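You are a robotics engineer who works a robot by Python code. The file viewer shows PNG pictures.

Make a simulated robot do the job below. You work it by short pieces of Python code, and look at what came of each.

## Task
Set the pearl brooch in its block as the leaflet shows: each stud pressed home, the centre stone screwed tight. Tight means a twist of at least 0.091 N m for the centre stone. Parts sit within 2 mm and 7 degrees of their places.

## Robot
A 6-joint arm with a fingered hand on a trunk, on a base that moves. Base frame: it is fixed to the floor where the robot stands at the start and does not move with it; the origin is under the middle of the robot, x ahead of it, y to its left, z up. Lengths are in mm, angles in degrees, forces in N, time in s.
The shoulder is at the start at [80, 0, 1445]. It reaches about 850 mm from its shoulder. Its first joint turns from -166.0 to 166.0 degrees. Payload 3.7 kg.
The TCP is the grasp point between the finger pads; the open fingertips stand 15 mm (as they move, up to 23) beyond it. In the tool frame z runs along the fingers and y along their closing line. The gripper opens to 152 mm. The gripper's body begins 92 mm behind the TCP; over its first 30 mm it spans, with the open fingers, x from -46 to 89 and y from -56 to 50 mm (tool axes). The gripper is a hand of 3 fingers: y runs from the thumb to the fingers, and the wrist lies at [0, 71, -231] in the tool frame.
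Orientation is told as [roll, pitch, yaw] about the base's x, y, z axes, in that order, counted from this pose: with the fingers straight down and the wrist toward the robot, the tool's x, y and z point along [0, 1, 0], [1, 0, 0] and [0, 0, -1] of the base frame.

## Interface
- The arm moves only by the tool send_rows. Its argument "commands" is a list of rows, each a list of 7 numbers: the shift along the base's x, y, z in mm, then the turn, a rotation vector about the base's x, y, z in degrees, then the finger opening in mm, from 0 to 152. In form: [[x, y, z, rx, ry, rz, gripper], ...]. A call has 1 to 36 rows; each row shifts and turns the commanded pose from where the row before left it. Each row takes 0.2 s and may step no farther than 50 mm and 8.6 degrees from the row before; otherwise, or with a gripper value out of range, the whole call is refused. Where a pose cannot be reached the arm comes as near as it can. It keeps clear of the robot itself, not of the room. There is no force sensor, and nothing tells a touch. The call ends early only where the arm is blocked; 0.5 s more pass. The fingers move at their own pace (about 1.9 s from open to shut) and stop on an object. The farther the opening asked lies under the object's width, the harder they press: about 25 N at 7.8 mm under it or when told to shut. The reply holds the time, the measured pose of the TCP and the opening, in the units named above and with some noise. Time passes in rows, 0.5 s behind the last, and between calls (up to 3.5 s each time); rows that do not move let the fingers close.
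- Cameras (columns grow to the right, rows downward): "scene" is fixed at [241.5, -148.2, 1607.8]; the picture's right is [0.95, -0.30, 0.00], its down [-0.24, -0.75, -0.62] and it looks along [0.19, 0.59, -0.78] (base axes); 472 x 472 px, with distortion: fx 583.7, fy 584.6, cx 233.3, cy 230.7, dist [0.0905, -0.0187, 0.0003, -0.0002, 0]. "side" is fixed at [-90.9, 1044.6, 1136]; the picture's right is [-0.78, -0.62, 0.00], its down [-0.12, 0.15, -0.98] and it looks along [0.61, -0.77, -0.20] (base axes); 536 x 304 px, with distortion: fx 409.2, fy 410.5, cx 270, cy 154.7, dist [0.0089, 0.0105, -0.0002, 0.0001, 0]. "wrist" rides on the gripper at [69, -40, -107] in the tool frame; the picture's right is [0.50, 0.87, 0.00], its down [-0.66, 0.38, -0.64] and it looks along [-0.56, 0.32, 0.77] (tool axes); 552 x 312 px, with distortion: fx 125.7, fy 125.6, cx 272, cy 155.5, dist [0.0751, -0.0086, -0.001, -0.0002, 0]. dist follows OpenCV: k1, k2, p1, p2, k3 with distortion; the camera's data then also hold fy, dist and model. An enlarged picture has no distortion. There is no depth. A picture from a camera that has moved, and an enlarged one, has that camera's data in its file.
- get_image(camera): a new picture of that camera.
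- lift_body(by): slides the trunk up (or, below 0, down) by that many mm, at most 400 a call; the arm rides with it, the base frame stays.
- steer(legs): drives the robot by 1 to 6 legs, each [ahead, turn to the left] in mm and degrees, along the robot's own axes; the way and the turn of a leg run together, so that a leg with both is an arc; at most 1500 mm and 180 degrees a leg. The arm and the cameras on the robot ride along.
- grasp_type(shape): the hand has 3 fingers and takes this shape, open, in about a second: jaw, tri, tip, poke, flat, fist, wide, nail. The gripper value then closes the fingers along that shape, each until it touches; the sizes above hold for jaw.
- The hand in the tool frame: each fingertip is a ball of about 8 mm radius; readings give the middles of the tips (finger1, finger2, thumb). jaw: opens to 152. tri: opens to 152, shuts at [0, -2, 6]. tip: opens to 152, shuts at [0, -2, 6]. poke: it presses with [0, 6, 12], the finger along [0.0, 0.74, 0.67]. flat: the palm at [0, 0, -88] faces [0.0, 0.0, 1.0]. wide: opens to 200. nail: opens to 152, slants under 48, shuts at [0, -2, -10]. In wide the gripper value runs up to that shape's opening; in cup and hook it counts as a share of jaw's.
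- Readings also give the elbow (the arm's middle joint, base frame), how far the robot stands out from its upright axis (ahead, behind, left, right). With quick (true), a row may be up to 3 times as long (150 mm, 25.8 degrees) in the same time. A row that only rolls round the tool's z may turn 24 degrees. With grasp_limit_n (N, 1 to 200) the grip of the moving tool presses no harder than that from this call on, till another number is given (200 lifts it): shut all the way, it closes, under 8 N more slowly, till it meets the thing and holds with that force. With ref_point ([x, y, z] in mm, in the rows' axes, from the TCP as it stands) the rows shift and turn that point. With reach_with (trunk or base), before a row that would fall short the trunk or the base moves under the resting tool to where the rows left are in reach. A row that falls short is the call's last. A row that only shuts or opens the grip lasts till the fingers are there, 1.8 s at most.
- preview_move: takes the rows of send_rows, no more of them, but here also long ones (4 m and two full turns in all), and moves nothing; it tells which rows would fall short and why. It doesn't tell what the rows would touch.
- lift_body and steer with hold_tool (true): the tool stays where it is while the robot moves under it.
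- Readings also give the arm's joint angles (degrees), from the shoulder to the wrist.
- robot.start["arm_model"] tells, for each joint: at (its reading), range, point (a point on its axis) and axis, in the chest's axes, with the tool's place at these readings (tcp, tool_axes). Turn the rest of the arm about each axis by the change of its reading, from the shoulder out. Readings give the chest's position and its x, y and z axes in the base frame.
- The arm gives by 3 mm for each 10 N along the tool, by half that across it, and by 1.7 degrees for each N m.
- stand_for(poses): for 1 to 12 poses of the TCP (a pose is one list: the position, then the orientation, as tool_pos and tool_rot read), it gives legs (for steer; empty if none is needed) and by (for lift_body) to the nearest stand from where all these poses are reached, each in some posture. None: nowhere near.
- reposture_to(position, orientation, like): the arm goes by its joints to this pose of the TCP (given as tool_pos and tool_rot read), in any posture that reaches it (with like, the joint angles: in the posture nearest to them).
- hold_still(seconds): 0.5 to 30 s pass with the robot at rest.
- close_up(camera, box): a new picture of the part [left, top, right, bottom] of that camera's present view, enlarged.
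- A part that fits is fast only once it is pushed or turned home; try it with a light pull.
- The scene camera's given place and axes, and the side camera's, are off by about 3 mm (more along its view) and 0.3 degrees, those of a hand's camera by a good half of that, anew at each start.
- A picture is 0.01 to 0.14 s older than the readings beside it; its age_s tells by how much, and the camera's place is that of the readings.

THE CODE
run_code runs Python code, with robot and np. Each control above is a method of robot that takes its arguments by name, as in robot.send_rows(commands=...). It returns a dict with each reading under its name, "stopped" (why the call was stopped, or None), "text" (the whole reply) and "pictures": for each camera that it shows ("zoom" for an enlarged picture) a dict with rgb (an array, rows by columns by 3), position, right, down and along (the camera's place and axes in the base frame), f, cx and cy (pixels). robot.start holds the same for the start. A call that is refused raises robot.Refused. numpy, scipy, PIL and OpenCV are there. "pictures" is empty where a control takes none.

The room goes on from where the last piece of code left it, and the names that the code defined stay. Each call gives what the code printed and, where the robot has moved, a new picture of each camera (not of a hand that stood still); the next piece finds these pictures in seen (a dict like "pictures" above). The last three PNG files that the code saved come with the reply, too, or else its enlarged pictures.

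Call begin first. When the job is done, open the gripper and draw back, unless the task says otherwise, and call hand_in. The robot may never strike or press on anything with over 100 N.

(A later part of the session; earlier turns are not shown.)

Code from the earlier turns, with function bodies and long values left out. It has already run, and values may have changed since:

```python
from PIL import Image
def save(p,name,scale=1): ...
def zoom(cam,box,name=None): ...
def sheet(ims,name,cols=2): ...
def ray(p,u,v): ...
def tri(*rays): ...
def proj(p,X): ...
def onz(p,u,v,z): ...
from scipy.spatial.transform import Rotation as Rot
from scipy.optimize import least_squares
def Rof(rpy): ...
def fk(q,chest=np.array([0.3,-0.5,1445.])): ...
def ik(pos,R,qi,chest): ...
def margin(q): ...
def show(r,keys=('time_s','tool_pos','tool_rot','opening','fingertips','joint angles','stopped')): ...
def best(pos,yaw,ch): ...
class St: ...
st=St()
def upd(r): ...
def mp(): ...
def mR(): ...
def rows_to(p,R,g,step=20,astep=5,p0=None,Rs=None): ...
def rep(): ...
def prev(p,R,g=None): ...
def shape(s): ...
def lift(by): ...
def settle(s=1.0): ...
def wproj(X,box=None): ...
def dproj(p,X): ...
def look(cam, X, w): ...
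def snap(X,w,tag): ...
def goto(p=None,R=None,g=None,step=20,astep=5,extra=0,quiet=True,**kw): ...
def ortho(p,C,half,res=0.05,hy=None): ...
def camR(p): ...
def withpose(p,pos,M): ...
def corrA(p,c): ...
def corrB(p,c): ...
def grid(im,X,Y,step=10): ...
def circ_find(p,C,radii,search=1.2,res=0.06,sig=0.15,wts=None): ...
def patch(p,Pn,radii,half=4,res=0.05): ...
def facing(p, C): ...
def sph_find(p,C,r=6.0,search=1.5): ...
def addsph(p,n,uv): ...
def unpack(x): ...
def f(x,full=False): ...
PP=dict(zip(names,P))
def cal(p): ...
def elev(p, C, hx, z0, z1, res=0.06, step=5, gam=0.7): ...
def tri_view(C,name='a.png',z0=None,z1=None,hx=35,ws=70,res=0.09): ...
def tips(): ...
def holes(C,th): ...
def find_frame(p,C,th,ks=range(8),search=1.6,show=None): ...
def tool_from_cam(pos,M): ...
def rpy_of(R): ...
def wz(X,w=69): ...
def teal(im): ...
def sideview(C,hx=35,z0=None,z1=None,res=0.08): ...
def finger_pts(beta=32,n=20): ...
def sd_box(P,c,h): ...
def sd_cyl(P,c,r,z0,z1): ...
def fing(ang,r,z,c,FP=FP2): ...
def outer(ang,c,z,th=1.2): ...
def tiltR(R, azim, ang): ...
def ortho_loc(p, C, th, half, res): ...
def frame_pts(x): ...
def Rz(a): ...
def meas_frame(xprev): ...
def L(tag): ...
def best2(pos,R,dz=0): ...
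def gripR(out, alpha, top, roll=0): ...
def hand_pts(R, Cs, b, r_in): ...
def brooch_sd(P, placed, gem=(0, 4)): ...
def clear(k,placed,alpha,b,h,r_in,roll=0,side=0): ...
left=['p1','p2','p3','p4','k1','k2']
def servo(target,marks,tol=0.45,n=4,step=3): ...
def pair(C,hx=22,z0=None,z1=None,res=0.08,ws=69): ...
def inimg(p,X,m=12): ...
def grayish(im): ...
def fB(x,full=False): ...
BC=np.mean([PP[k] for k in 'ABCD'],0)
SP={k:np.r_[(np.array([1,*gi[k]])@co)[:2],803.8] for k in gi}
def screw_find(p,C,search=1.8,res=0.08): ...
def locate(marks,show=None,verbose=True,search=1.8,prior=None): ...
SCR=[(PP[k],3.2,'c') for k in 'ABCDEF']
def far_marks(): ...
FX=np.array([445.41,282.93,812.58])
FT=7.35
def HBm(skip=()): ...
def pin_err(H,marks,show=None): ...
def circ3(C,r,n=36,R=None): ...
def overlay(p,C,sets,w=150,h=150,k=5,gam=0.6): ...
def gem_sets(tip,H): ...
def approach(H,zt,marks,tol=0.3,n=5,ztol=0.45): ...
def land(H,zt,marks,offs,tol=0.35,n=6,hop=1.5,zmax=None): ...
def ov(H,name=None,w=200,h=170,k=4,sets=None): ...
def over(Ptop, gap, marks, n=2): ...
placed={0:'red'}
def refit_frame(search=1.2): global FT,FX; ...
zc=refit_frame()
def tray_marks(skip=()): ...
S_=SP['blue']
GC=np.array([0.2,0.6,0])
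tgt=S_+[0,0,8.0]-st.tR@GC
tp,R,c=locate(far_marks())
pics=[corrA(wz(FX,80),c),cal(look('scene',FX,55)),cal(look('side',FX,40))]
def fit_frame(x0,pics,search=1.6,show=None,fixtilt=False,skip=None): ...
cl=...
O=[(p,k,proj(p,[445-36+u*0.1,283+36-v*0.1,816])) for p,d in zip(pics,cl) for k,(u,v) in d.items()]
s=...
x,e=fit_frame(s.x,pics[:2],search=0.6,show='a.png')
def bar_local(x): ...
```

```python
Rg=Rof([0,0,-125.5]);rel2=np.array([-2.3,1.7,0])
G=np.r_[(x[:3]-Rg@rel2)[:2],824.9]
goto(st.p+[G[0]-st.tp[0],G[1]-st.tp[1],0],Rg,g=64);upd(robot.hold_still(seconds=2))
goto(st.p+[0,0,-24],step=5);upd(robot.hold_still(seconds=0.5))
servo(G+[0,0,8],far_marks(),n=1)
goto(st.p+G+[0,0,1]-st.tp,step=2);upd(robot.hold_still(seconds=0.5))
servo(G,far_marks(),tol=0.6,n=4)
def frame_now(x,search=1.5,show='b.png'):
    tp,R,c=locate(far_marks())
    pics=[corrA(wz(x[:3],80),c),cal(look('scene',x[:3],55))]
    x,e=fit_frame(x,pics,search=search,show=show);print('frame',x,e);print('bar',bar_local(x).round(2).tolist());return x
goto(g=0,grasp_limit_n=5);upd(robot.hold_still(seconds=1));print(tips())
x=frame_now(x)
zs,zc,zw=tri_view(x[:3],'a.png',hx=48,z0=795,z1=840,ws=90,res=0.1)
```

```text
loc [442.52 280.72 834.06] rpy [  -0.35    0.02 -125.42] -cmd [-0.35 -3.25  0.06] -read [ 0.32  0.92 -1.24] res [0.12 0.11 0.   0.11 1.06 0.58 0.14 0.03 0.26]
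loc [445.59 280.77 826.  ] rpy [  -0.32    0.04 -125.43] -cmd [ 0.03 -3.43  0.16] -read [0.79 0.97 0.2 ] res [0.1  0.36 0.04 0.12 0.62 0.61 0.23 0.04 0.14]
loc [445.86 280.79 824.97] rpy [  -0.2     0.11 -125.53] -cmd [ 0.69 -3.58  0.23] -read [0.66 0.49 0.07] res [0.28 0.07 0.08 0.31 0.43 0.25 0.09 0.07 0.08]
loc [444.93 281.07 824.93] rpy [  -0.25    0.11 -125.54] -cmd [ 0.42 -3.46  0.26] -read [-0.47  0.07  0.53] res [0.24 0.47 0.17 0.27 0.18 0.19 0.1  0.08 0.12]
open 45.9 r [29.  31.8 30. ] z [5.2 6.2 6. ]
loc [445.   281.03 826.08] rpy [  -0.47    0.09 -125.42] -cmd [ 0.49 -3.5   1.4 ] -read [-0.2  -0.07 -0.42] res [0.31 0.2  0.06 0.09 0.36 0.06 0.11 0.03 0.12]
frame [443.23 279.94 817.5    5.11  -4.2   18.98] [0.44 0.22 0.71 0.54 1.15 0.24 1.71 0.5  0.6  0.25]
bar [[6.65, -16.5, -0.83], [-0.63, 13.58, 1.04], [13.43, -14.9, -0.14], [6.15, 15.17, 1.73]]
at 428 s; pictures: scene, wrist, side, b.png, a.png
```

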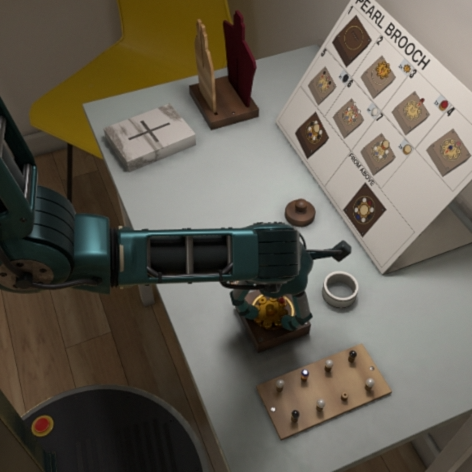

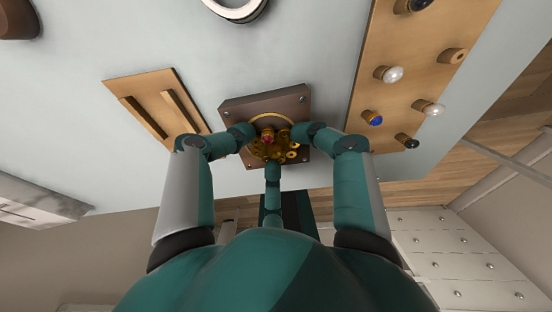

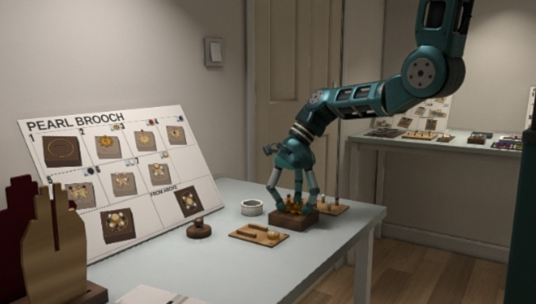

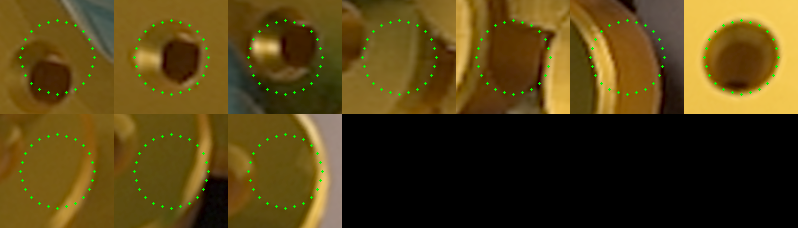

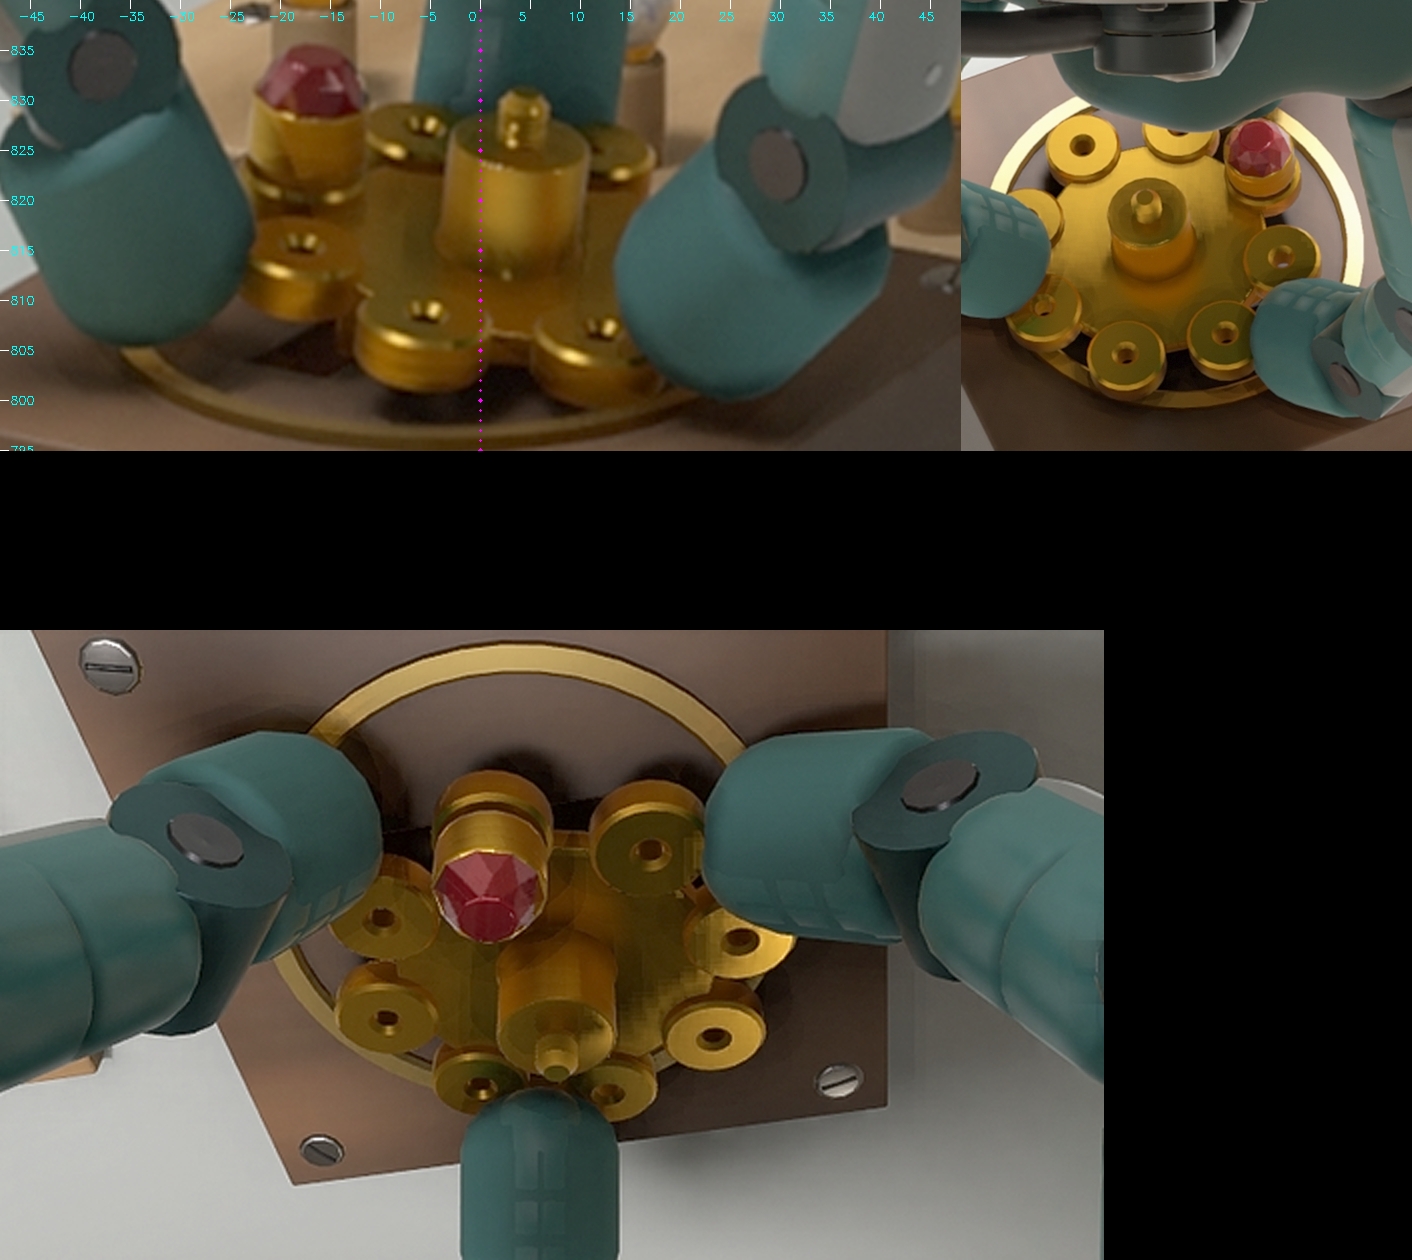

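```python
zwc=corrA(zw,st.c)
O=[(zwc,k,((u+.5)/2-.5,(v-630+.5)/2-.5)) for k,(u,v) in {1:(383,917),2:(387,1018),3:(481,1087),4:(608,1093),5:(714,1037),6:(741,939),7:(650,850)}.items()]
O+=[(zc,k,((u-961+.5)*472/451-.5,(v+.5)*472/451-.5)) for k,(u,v) in {2:(1082,146),4:(1044,307),5:(1125,355),6:(1226,333),7:(1281,256)}.items()]
s=least_squares(lambda y:np.concatenate([np.cross(frame_pts(y)[k]-ray(p,*uv)[0],ray(p,*uv)[1]) for p,k,uv in O]),[442,281,816,0,-7,17]);print(s.x)
x=frame_now(s.x,0.6);print(frame_pts(x)[:,2])
```

```text
[439.79 279.61 817.9   -1.74  -8.18  13.62]
loc [445.01 281.11 825.71] rpy [  -0.29    0.01 -125.47] -cmd [ 0.5  -3.42  1.04] -read [-0.19  0.01 -0.79] res [0.15 0.05 0.18 0.21 0.31 0.07 0.12 0.09 0.14]
frame [439.75 279.81 818.2   -1.46  -8.78  13.53] [0.31 0.18 0.22 0.14 0.09 0.1  0.1  0.08 0.49 0.28 0.15 0.21]
bar [[2.37, -18.27, 2.01], [-1.79, 12.39, 0.14], [9.23, -17.28, 3.01], [5.07, 13.38, 1.14]]
[821.42 819.51 816.84 814.97 814.99 816.89 819.57 821.44]
at 428 s; pictures: b.png
```

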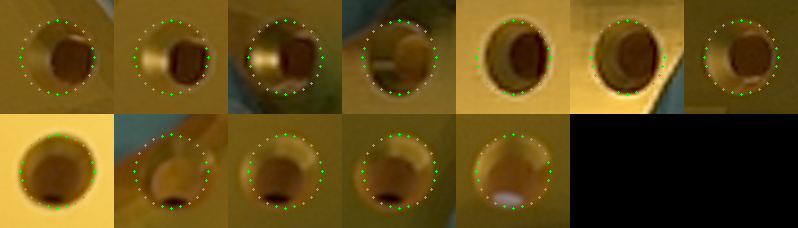

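```python
def nudge(x,frac=1.0,dz=0):
    b=bar_local(x).mean(0);bw=Rz(5.55)@b+[BC[0],BC[1],807.3]
    d=Rz(5.55)@np.array([7.9-b[0],-b[1],0])*frac;da=(5.55-x[5])*frac
    newtp=bw+d+Rz(da)@(st.tp-bw);sh=newtp-st.tp;sh[2]=dz
    print('shift',sh,'turn',da)
    goto(st.p+sh,Rz(da)@st.R,step=0.8,astep=1.2);upd(robot.hold_still(seconds=0.5));print(tips())
    xn=x.copy();xn[:3]=bw+d+Rz(da)@(x[:3]-bw);xn[5]+=da;xn[3:5]=(Rz(da)@np.r_[x[3:5],0])[:2]
    return xn
x=nudge(x,0.5,0.3);x=frame_now(x,1.8)
```

```text
shift [1.95 1.7  0.3 ] turn -3.989523121256903
open 46.1 r [29.  31.9 30. ] z [5.2 4.8 6. ]
loc [446.43 282.77 825.45] rpy [  -0.56   -0.26 -129.24] -cmd [-0.03 -3.46  0.47] -read [1.23 0.87 1.35] res [0.19 0.18 0.16 0.17 1.01 0.35 0.15 0.07 0.02 0.1 ]
frame [440.73 281.74 817.59  -1.7   -7.62   9.62] [0.29 0.11 0.15 0.09 0.2  0.06 0.06 0.06 0.11 0.45 0.31 0.37 0.18]
bar [[2.33, -16.88, 1.15], [0.23, 14.0, -0.44], [9.26, -16.37, 2.03], [7.16, 14.52, 0.44]]
at 430 s; pictures: scene, wrist, side, b.png
```

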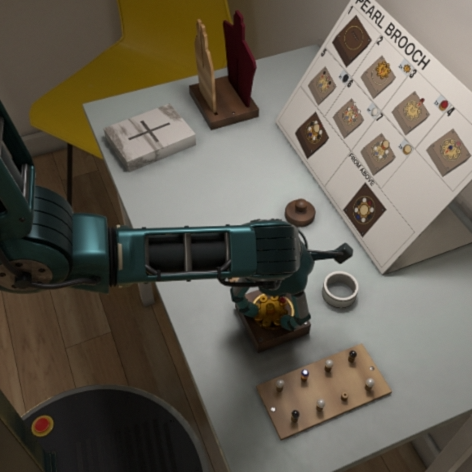

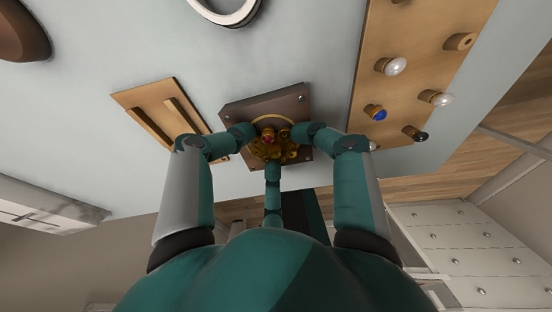

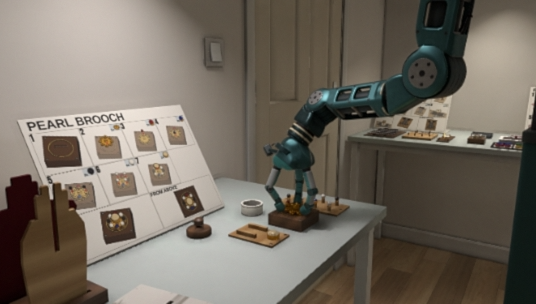

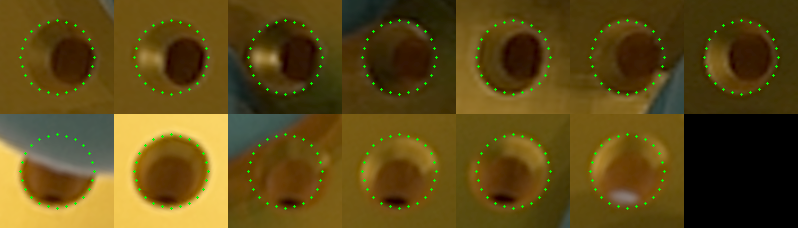

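```python
x=nudge(x,1.0,0.2);x=frame_now(x,1.8)
b=bar_local(x).mean(0);print(b)
if abs(b[0]-7.9)>0.4 or abs(b[1])>0.5 or abs(x[5]-5.55)>1:
    x=nudge(x,1.0,0);x=frame_now(x,1.5);print(bar_local(x).mean(0))
zs,zc,zw=tri_view(x[:3],'a.png',hx=48,z0=795,z1=840,ws=90,res=0.1)
```

```text
shift [3.03 1.73 0.2 ] turn -4.071228948093993
open 47.7 r [29.  30.3 28.9] z [5.2 6.1 5.4]
loc [449.95 285.27 825.49] rpy [  -0.39    0.18 -133.44] -cmd [ 0.46 -2.7   0.31] -read [1.25 1.07 0.39] res [0.14 0.16 0.23 0.28 0.05 0.1  0.1  0.03 0.04]
frame [444.17 284.69 817.6   -2.08 -10.03   5.33] [0.45 0.24 0.28 0.16 0.08 0.2  0.03 0.12 0.07 0.28 0.15 0.25 0.31]
bar [[5.29, -14.75, 1.45], [5.54, 16.21, -0.17], [12.18, -14.74, 2.64], [12.44, 16.21, 1.02]]
[8.86 0.73 1.23]
shift [-0.89 -0.84  0.  ] turn 0.2194569601468208
open 46.7 r [30.3 30.3 28.9] z [5.4 6.1 5.4]
loc [449.29 283.43 825.58] rpy [  -0.38    0.17 -133.41] -cmd [ 0.68 -3.7   0.41] -read [-0.01 -0.57 -0.22] res [0.06 0.3  0.04 0.19 0.41 0.08 0.14 0.15 0.05 0.06]
frame [443.74 282.68 817.61  -1.6   -9.78   5.28] [0.46 0.28 0.28 0.19 0.04 0.26 0.03 0.1  0.03 0.26 0.21 0.24 0.35]
bar [[4.62, -16.63, 1.29], [4.88, 14.34, -0.05], [11.52, -16.64, 2.46], [11.78, 14.33, 1.12]]
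[ 8.2  -1.15  1.2 ]
at 433 s; pictures: scene, wrist, side, b.png, a.png
```

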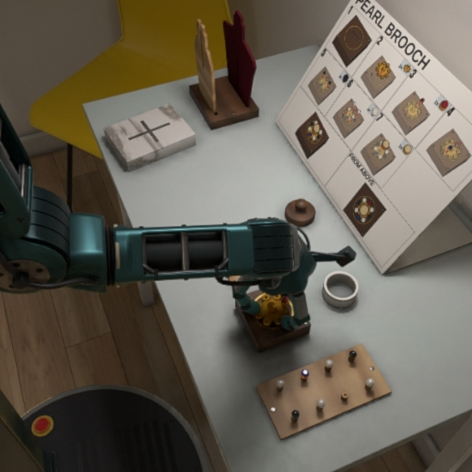

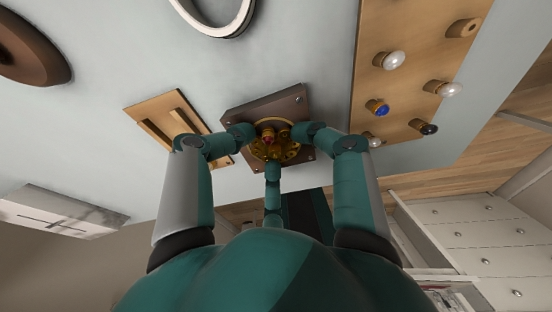

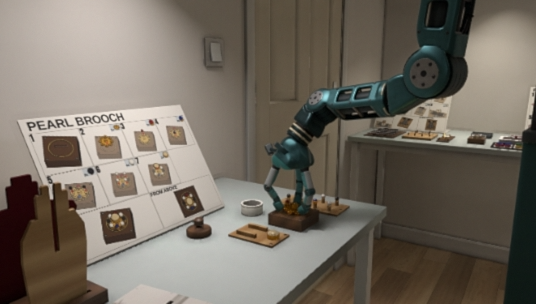

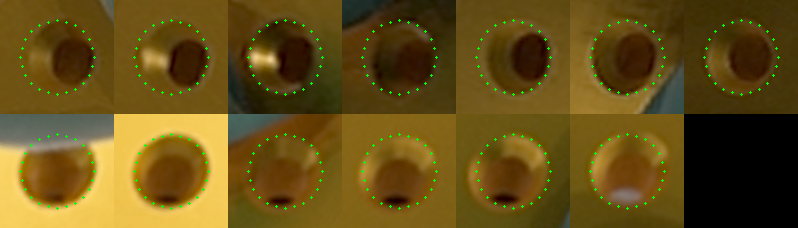

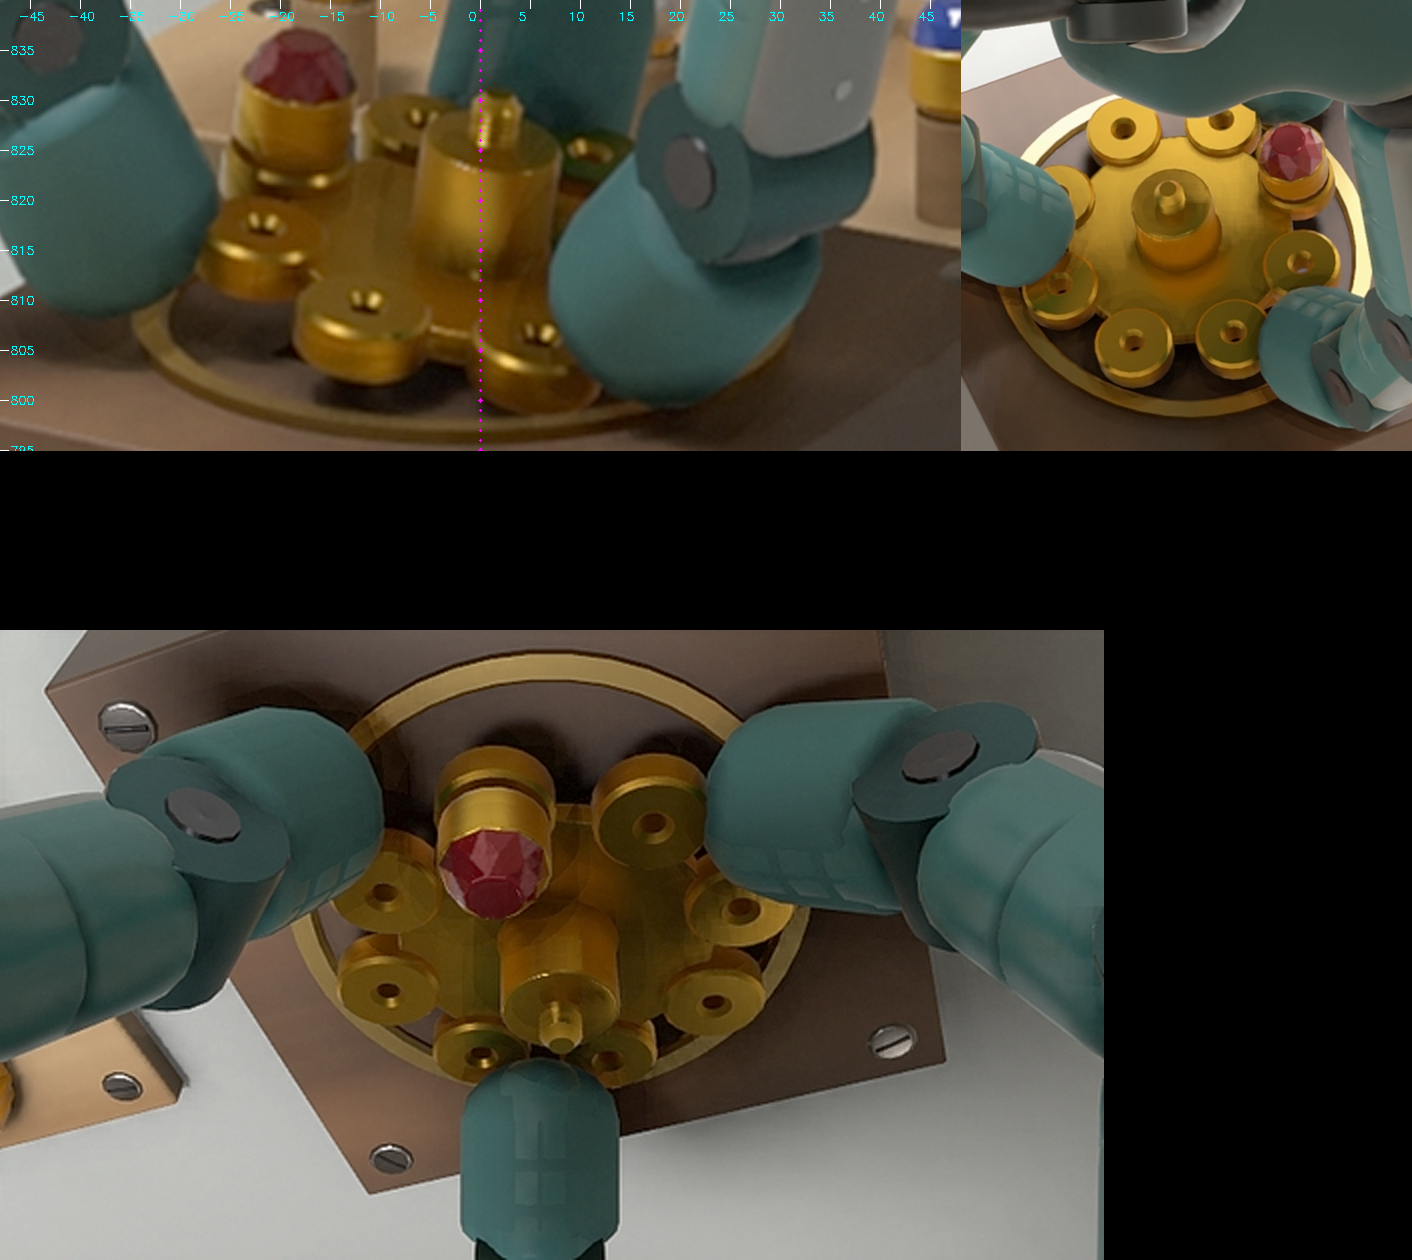

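```python
for it in range(4):
    b=bar_local(x).mean(0)
    if abs(b[0]-8.05)<0.4 and abs(b[1])<0.55: break
    x=nudge(x,0.6,0);x=frame_now(x,1.3);print(bar_local(x).mean(0))
b=bar_local(x).mean(0)
if abs(b[0]-8.05)<0.45 and abs(b[1])<0.6:
    goto(g=60,extra=2);goto(st.p+[0,0,28],step=4);goto(g=85);upd(robot.hold_still(seconds=0.5))
    x=frame_now(np.array([445.2,283.4,812.6,0,0,5.5]),1.6)
zs,zc,zw=tri_view(x[:3],'a.png',hx=48,z0=795,z1=840,ws=90,res=0.1)
```

```text
shift [-0.25  0.66  0.  ] turn 0.1590282820684587
open 44.8 r [30.3 30.5 30.5] z [5.2 6.2 5.5]
loc [448.49 283.83 825.71] rpy [  -0.37    0.1  -132.89] -cmd [ 0.13 -3.96  0.54] -read [-0.41  0.23 -0.69] res [0.12 0.09 0.07 0.25 0.62 0.36 0.08 0.14 0.16 0.07 0.04]
frame [443.28 283.01 817.52  -2.32  -9.82   5.78] [0.41 0.22 0.33 0.24 0.11 0.38 0.02 0.13 0.03 0.28 0.21 0.23 0.35]
bar [[4.31, -16.34, 1.42], [4.34, 14.61, -0.35], [11.21, -16.28, 2.58], [11.24, 14.67, 0.81]]
[ 7.77 -0.83  1.11]
shift [0.03 0.51 0.  ] turn -0.13619186100590655
open 44.4 r [30.8 30.5 30.5] z [5.8 6.2 5.5]
loc [448.49 283.74 825.78] rpy [  -0.44    0.16 -132.87] -cmd [ 0.1  -4.56  0.61] -read [-0.41  0.14 -0.62] res [0.12 0.12 0.07 0.14 0.46 0.55 0.03 0.15 0.17 0.03 0.03]
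frame [443.3  282.86 817.46  -2.05  -9.69   5.72] [0.39 0.26 0.21 0.24 0.15 0.38 0.06 0.1  0.03 0.35 0.31 0.26 0.34]
bar [[4.29, -16.45, 1.27], [4.33, 14.51, -0.35], [11.19, -16.4, 2.42], [11.23, 14.56, 0.8]]
[ 7.76 -0.94  1.03]
shift [0.03 0.58 0.  ] turn -0.10459568538576977
open 45.4 r [30.1 31.2 30.5] z [5.2 4.9 5.5]
loc [448.51 285.24 824.74] rpy [  -0.39    0.01 -133.28] -cmd [ 0.1  -3.64 -0.43] -read [-0.79  1.14  0.74] res [0.05 0.29 0.05 0.17 1.15 0.58 0.03 0.19 0.21 0.08 0.08]
frame [443.26 284.4  816.79  -2.75  -8.91   5.11] [0.36 0.27 0.21 0.08 0.06 0.13 0.03 0.07 0.11 0.5  0.3  0.36 0.23]
bar [[4.08, -15.07, 0.65], [4.46, 15.87, -1.25], [11.0, -15.09, 1.7], [11.38, 15.85, -0.2]]
[7.73 0.39 0.23]
loc [449.18 285.34 853.02] rpy [  -0.32    0.12 -133.43] -cmd [ 0.77 -3.54 -0.16] -read [-0.22  0.14  0.12] res [0.2  0.26 0.16 0.27 0.19 0.2  0.13 0.05 0.06]
frame [445.29 284.11 812.7   -0.43  -0.07   4.32] [0.15 0.15 0.09 0.03 0.12 0.11 0.03 0.05 0.03 0.09 0.09 0.05 0.04 0.12]
bar [[4.4, -15.07, -5.08], [5.07, 15.92, -5.32], [11.4, -15.22, -5.07], [12.06, 15.77, -5.31]]
at 442 s; pictures: scene, wrist, side, b.png, a.png
```

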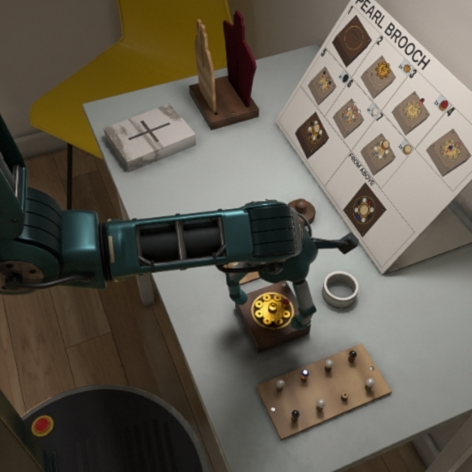

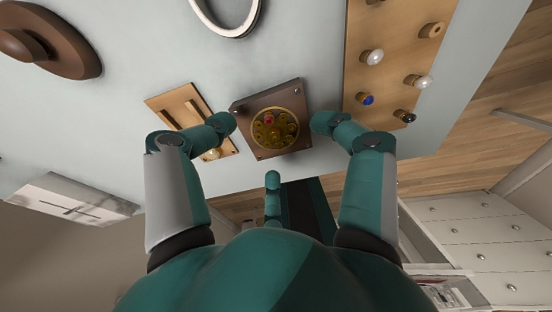

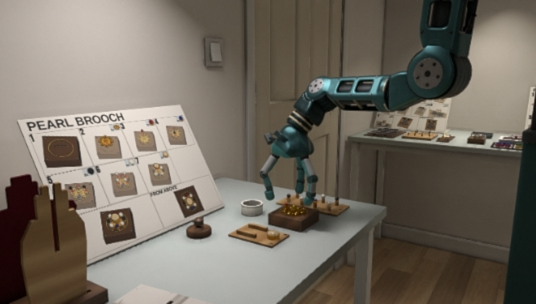

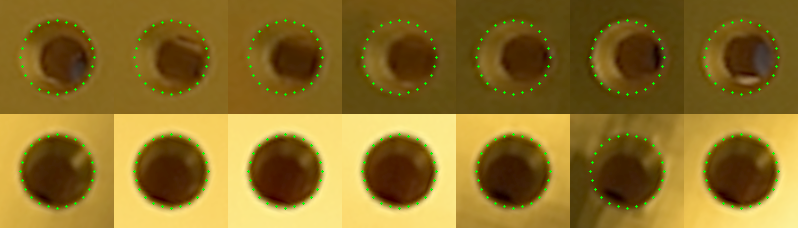

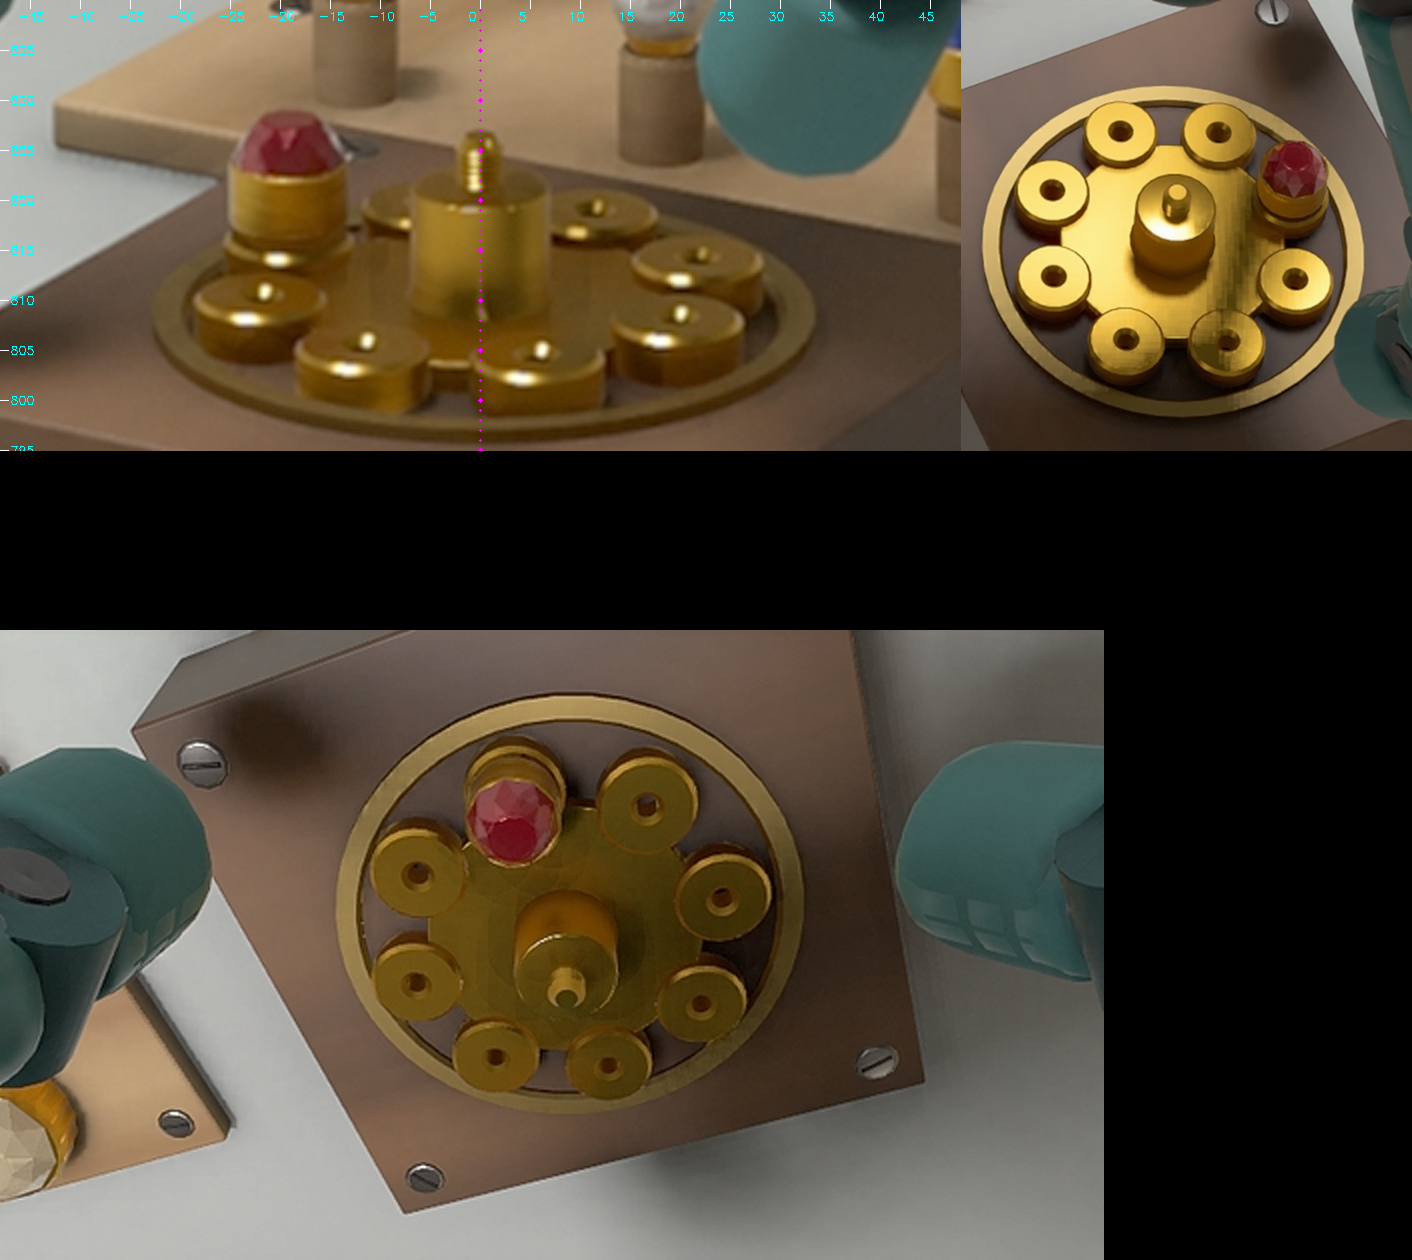

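```python
FX=np.array([445.29,284.11,812.6]);FT=4.3
goto(st.p+[0,0,8],g=19);upd(robot.hold_still(seconds=1.5))
S_=SP['blue']
goto(S_+[0,3,55],[0,0,-145]);goto(S_+[-0.5,2.8,22],step=8);upd(robot.hold_still(seconds=0.5))
servo(S_+[0,0,22],tray_marks(),n=1)
tgt=S_+[0,0,8.0]-st.tR@np.array([0.15,0.3,0])
goto(st.p+(tgt-st.tp),step=4);upd(robot.hold_still(seconds=0.5))
servo(tgt,tray_marks(),tol=0.5,n=6);print(tips(),tgt)
ims=[pair(S_)]
goto(g=0,grasp_limit_n=4);upd(robot.hold_still(seconds=1));print(tips());ims.append(pair(S_))
goto(st.p+[0,0,2.5],step=1);upd(robot.hold_still(seconds=2));print(tips());ims.append(pair(S_))
sheet(ims,'a.png',1)
```

```text
loc [455.62 171.92 826.13] rpy [  -0.34    0.04 -144.56] -cmd [ 0.26 -4.09  0.33] -read [-0.08  0.32  0.33] res [0.08 0.07 0.07 0.25 0.36 0.15 0.08 0.05 0.07]
loc [455.83 174.62 812.07] rpy [  -0.36    0.05 -144.54] -cmd [ 0.08 -2.98  0.6 ] -read [0.13 0.02 0.57] res [0.03 0.05 0.29 0.36 0.09 0.1  0.06 0.01]
loc [455.56 173.63 812.07] rpy [  -0.37    0.   -144.54] -cmd [-0.38 -2.86  0.86] -read [ 0.46 -0.57  0.47] res [0.09 0.05 0.2  0.07 0.1  0.08 0.06 0.03]
open 18.2 r [17.3 18.7 17.6] z [6.5 6.2 4.9] [456.02 173.51 811.8 ]
open 6.8 r [13.5 12.4 11.7] z [6.4 6.  6.6]
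open 6.7 r [13.2 12.4 11.7] z [6.3 6.  6.6]
at 455 s; pictures: scene, wrist, side, a.png
```

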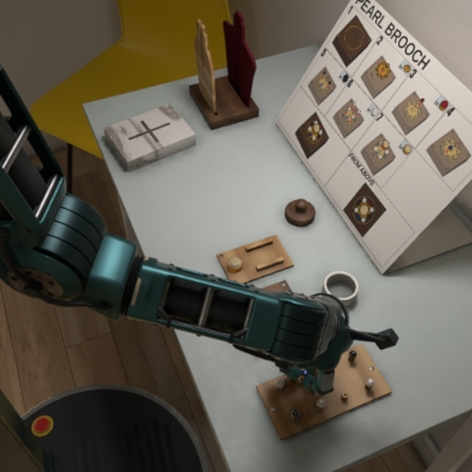

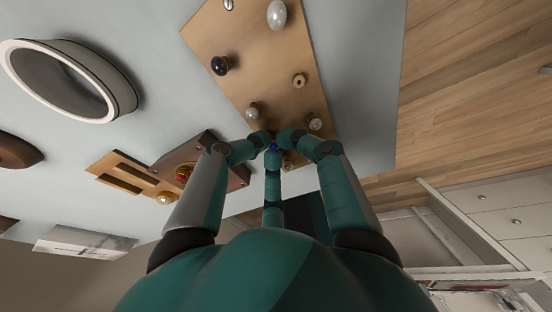

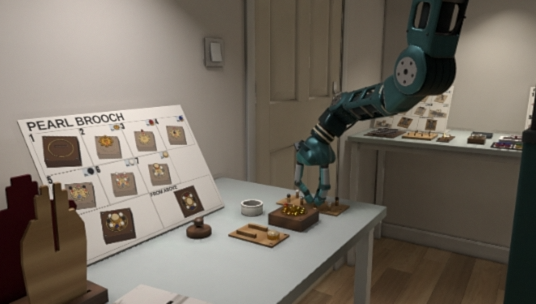

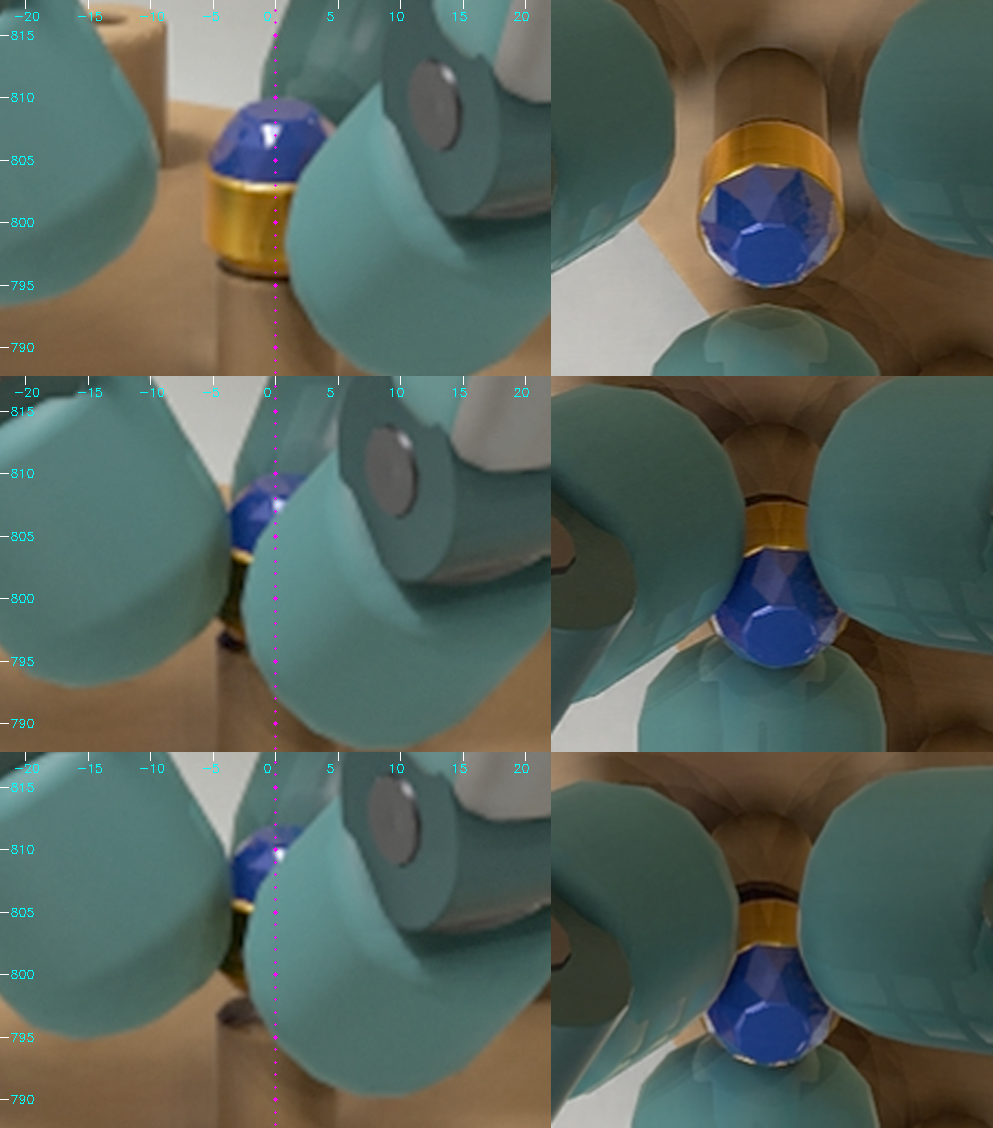

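```python
goto(st.p+[0,0,8],step=2);goto(st.p+[0,0,32],step=6);print(tips())
H4=holes(FX,FT)[4]
goto(H4+[-0.5,3.5,42],[0,0,-116],step=10,astep=3);goto(st.p+[0,0,-19.5],step=4);upd(robot.hold_still(seconds=0.5))
mk=far_marks()+HBm([0,4]);PIN=np.array([0.2,0.6,17.3])
e=pin_err(H4,mk);print(tips())
def three(H,sets,name='a.png',dz=8):
    C=H+[0,0,dz];zs=cal(look('side',C,30));zc=cal(look('scene',C,50));zw=corrA(wz(C),st.c)
    ims=[overlay(p,C,sets,w=w,h=int(w*1.25),k=600//w) for p,w in((zs,150),(zc,150),(zw,120))]
    sheet(ims,name,3);return zs,zc,zw
zs,zc,zw=three(H4,gem_sets(st.tp+st.tR@PIN,H4),dz=10)
```

```text
open 7.7 r [13.2 12.4 10.3] z [6.3 6.  6.5]
loc [422.27 281.73 835.55] rpy [  -0.21    0.06 -115.95] -cmd [-0.04 -4.19  0.45] -read [0.17 0.03 0.65] res [0.27 0.18 0.11 0.11 0.05 0.05 0.03 0.03 0.07 0.04 0.09 0.09 0.08]
   pin - hole [-0.67 -1.28  5.64]
open 7.7 r [12.4 12.4 10.3] z [6.  6.  6.5]
at 463 s; pictures: scene, wrist, side, a.png
```

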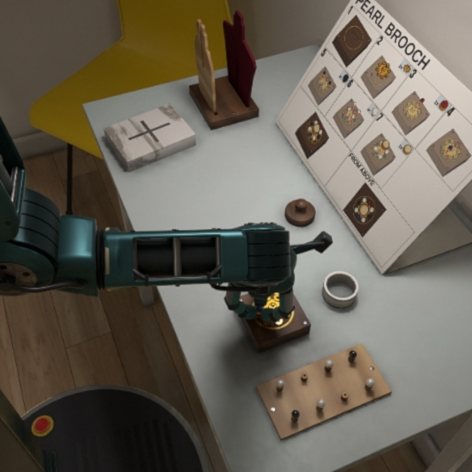

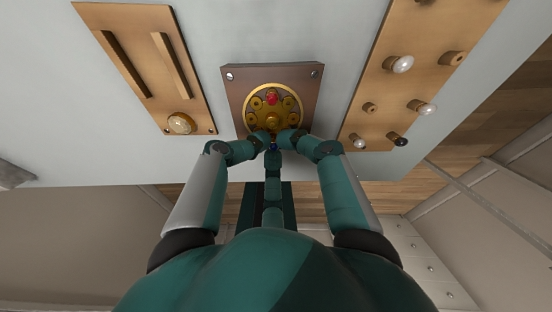

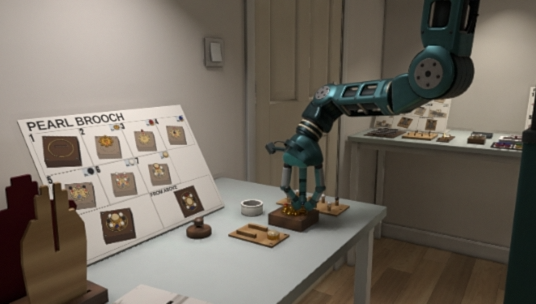

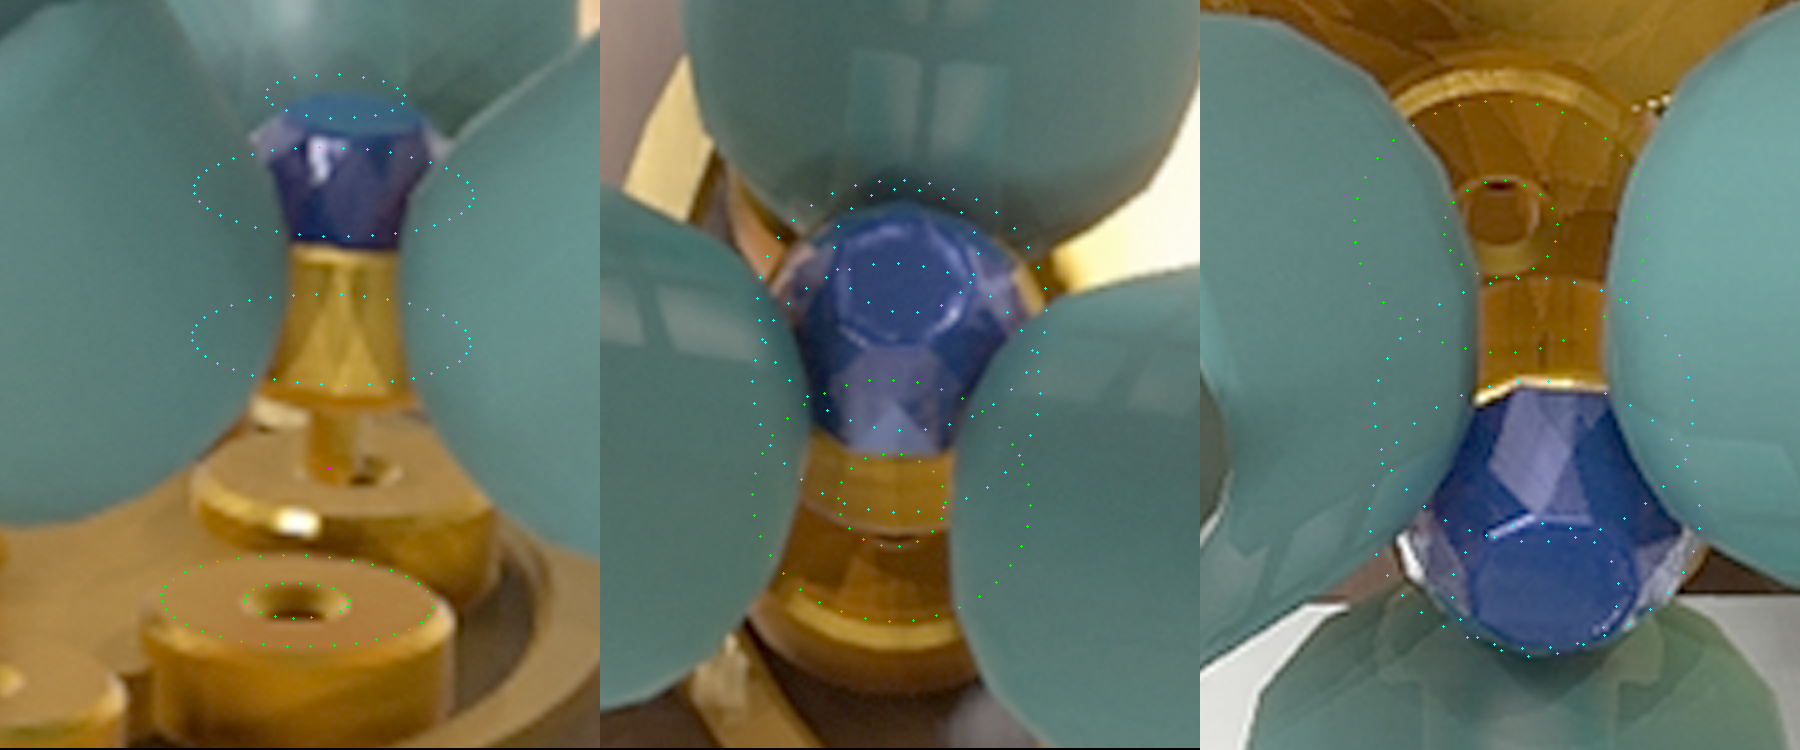

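```python
PIN=np.array([0.2,0.7,18.0]);offs=[st.tp-st.p,np.array([-0.2,-3.4,0.2])]
ok=land(H4,0.9,mk,offs,tol=0.45,n=5,hop=1.0,zmax=1.8);print(ok)
ims=[]
if ok:
    for it in range(4):
        e=st.tp+st.tR@PIN-H4
        if e[2]<-1.7 or np.linalg.norm(e[:2])>0.9: break
        goto(st.p+[-0.5*e[0],-0.5*e[1],-min(1.4,e[2]+2.1)],step=0.5);upd(robot.hold_still(seconds=0.5));e=pin_err(H4,mk);print(tips())
zs,zc,zw=three(H4,gem_sets(st.tp+st.tR@PIN,H4),dz=7)
```

```text
loc [424.   282.24 831.67] rpy [  -0.22    0.07 -115.96] -cmd [ 0.9  -4.64  0.49] -read [-0.2  -0.36 -0.93] res [0.28 0.19 0.1  0.1  0.05 0.11 0.06 0.05 0.04 0.08 0.11 0.12 0.03]
   pin - hole [ 1.02 -0.84  1.07]
loc [422.77 283.32 831.08] rpy [  -0.23    0.06 -115.94] -cmd [ 0.01 -3.85 -0.1 ] -read [-0.03  0.02 -0.22] res [0.34 0.26 0.07 0.13 0.03 0.03 0.03 0.03 0.01 0.07 0.1  0.15 0.05]
   pin - hole [-0.22  0.23  0.48]
True
loc [423.22 284.26 829.09] rpy [  -0.27    0.04 -115.96] -cmd [ 0.35 -2.79 -0.69] -read [ 0.82 -1.84  0.99] res [0.35 0.19 0.12 0.11 0.39 0.11 0.06 0.02 0.1  0.27 0.37 0.48 0.19]
   pin - hole [ 0.21  1.17 -1.51]
open 7.7 r [12.4 12.4 10.3] z [6.  6.  6.5]
at 467 s; pictures: scene, wrist, side, a.png
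```

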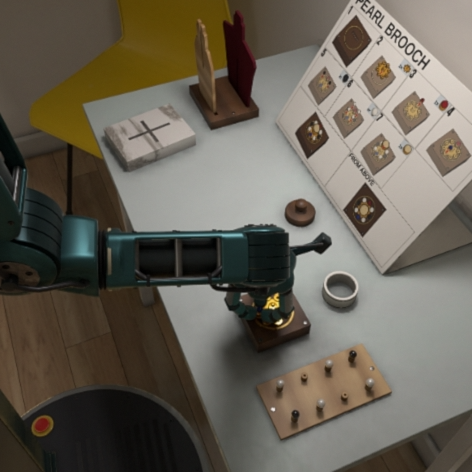

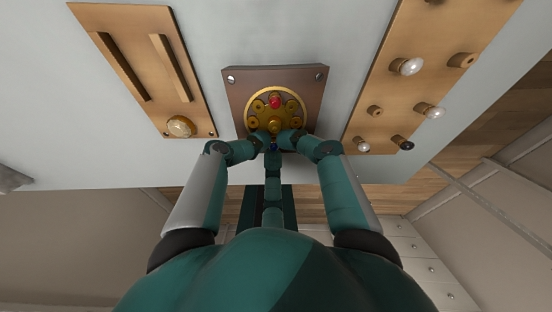

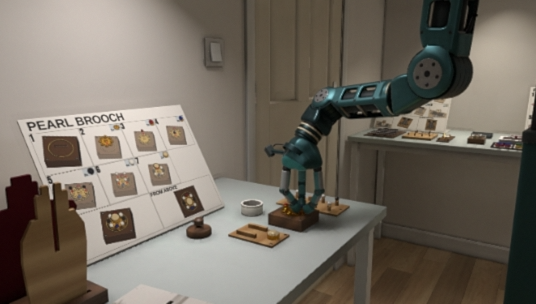

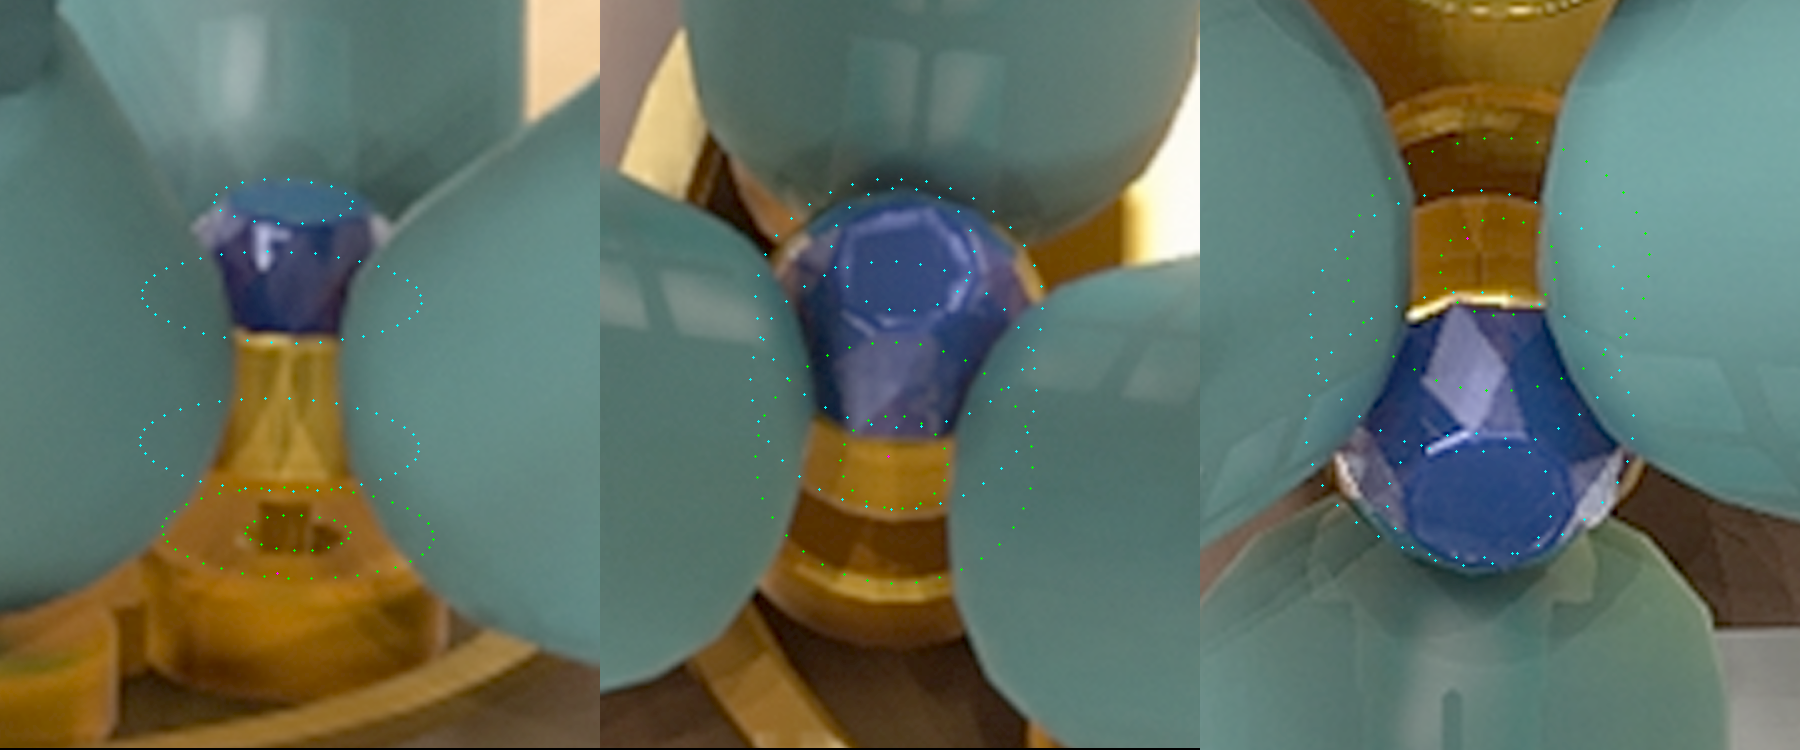

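```python
goto(st.p+[-0.1,-0.5,-0.8],step=0.5);upd(robot.hold_still(seconds=0.5));e=pin_err(H4,mk)
goto(g=14.5,extra=3);upd(robot.hold_still(seconds=0.5));print(tips())
tp,R,c=locate(mk)
three(H4,gem_sets(H4-[0,0,4.7],H4),'a.png',dz=5)
placed[4]='blue'
```

```text
loc [422.88 283.48 828.58] rpy [  -0.26    0.09 -115.94] -cmd [ 0.11 -3.07 -0.4 ] -read [0.58 1.38 0.88] res [0.28 0.19 0.13 0.12 0.31 0.1  0.06 0.02 0.09 0.25 0.32 0.47 0.28]
   pin - hole [-0.12  0.41 -2.02]
open 13.7 r [16.  15.8 14.9] z [5.8 6.1 5.4]
loc [422.99 283.29 828.73] rpy [  -0.23    0.09 -115.96] -cmd [ 0.22 -3.26 -0.24] -read [0.59 1.39 0.93] res [0.3  0.2  0.16 0.09 0.35 0.1  0.05 0.   0.07 0.26 0.34 0.43 0.25]
at 471 s; pictures: scene, wrist, side, a.png
```

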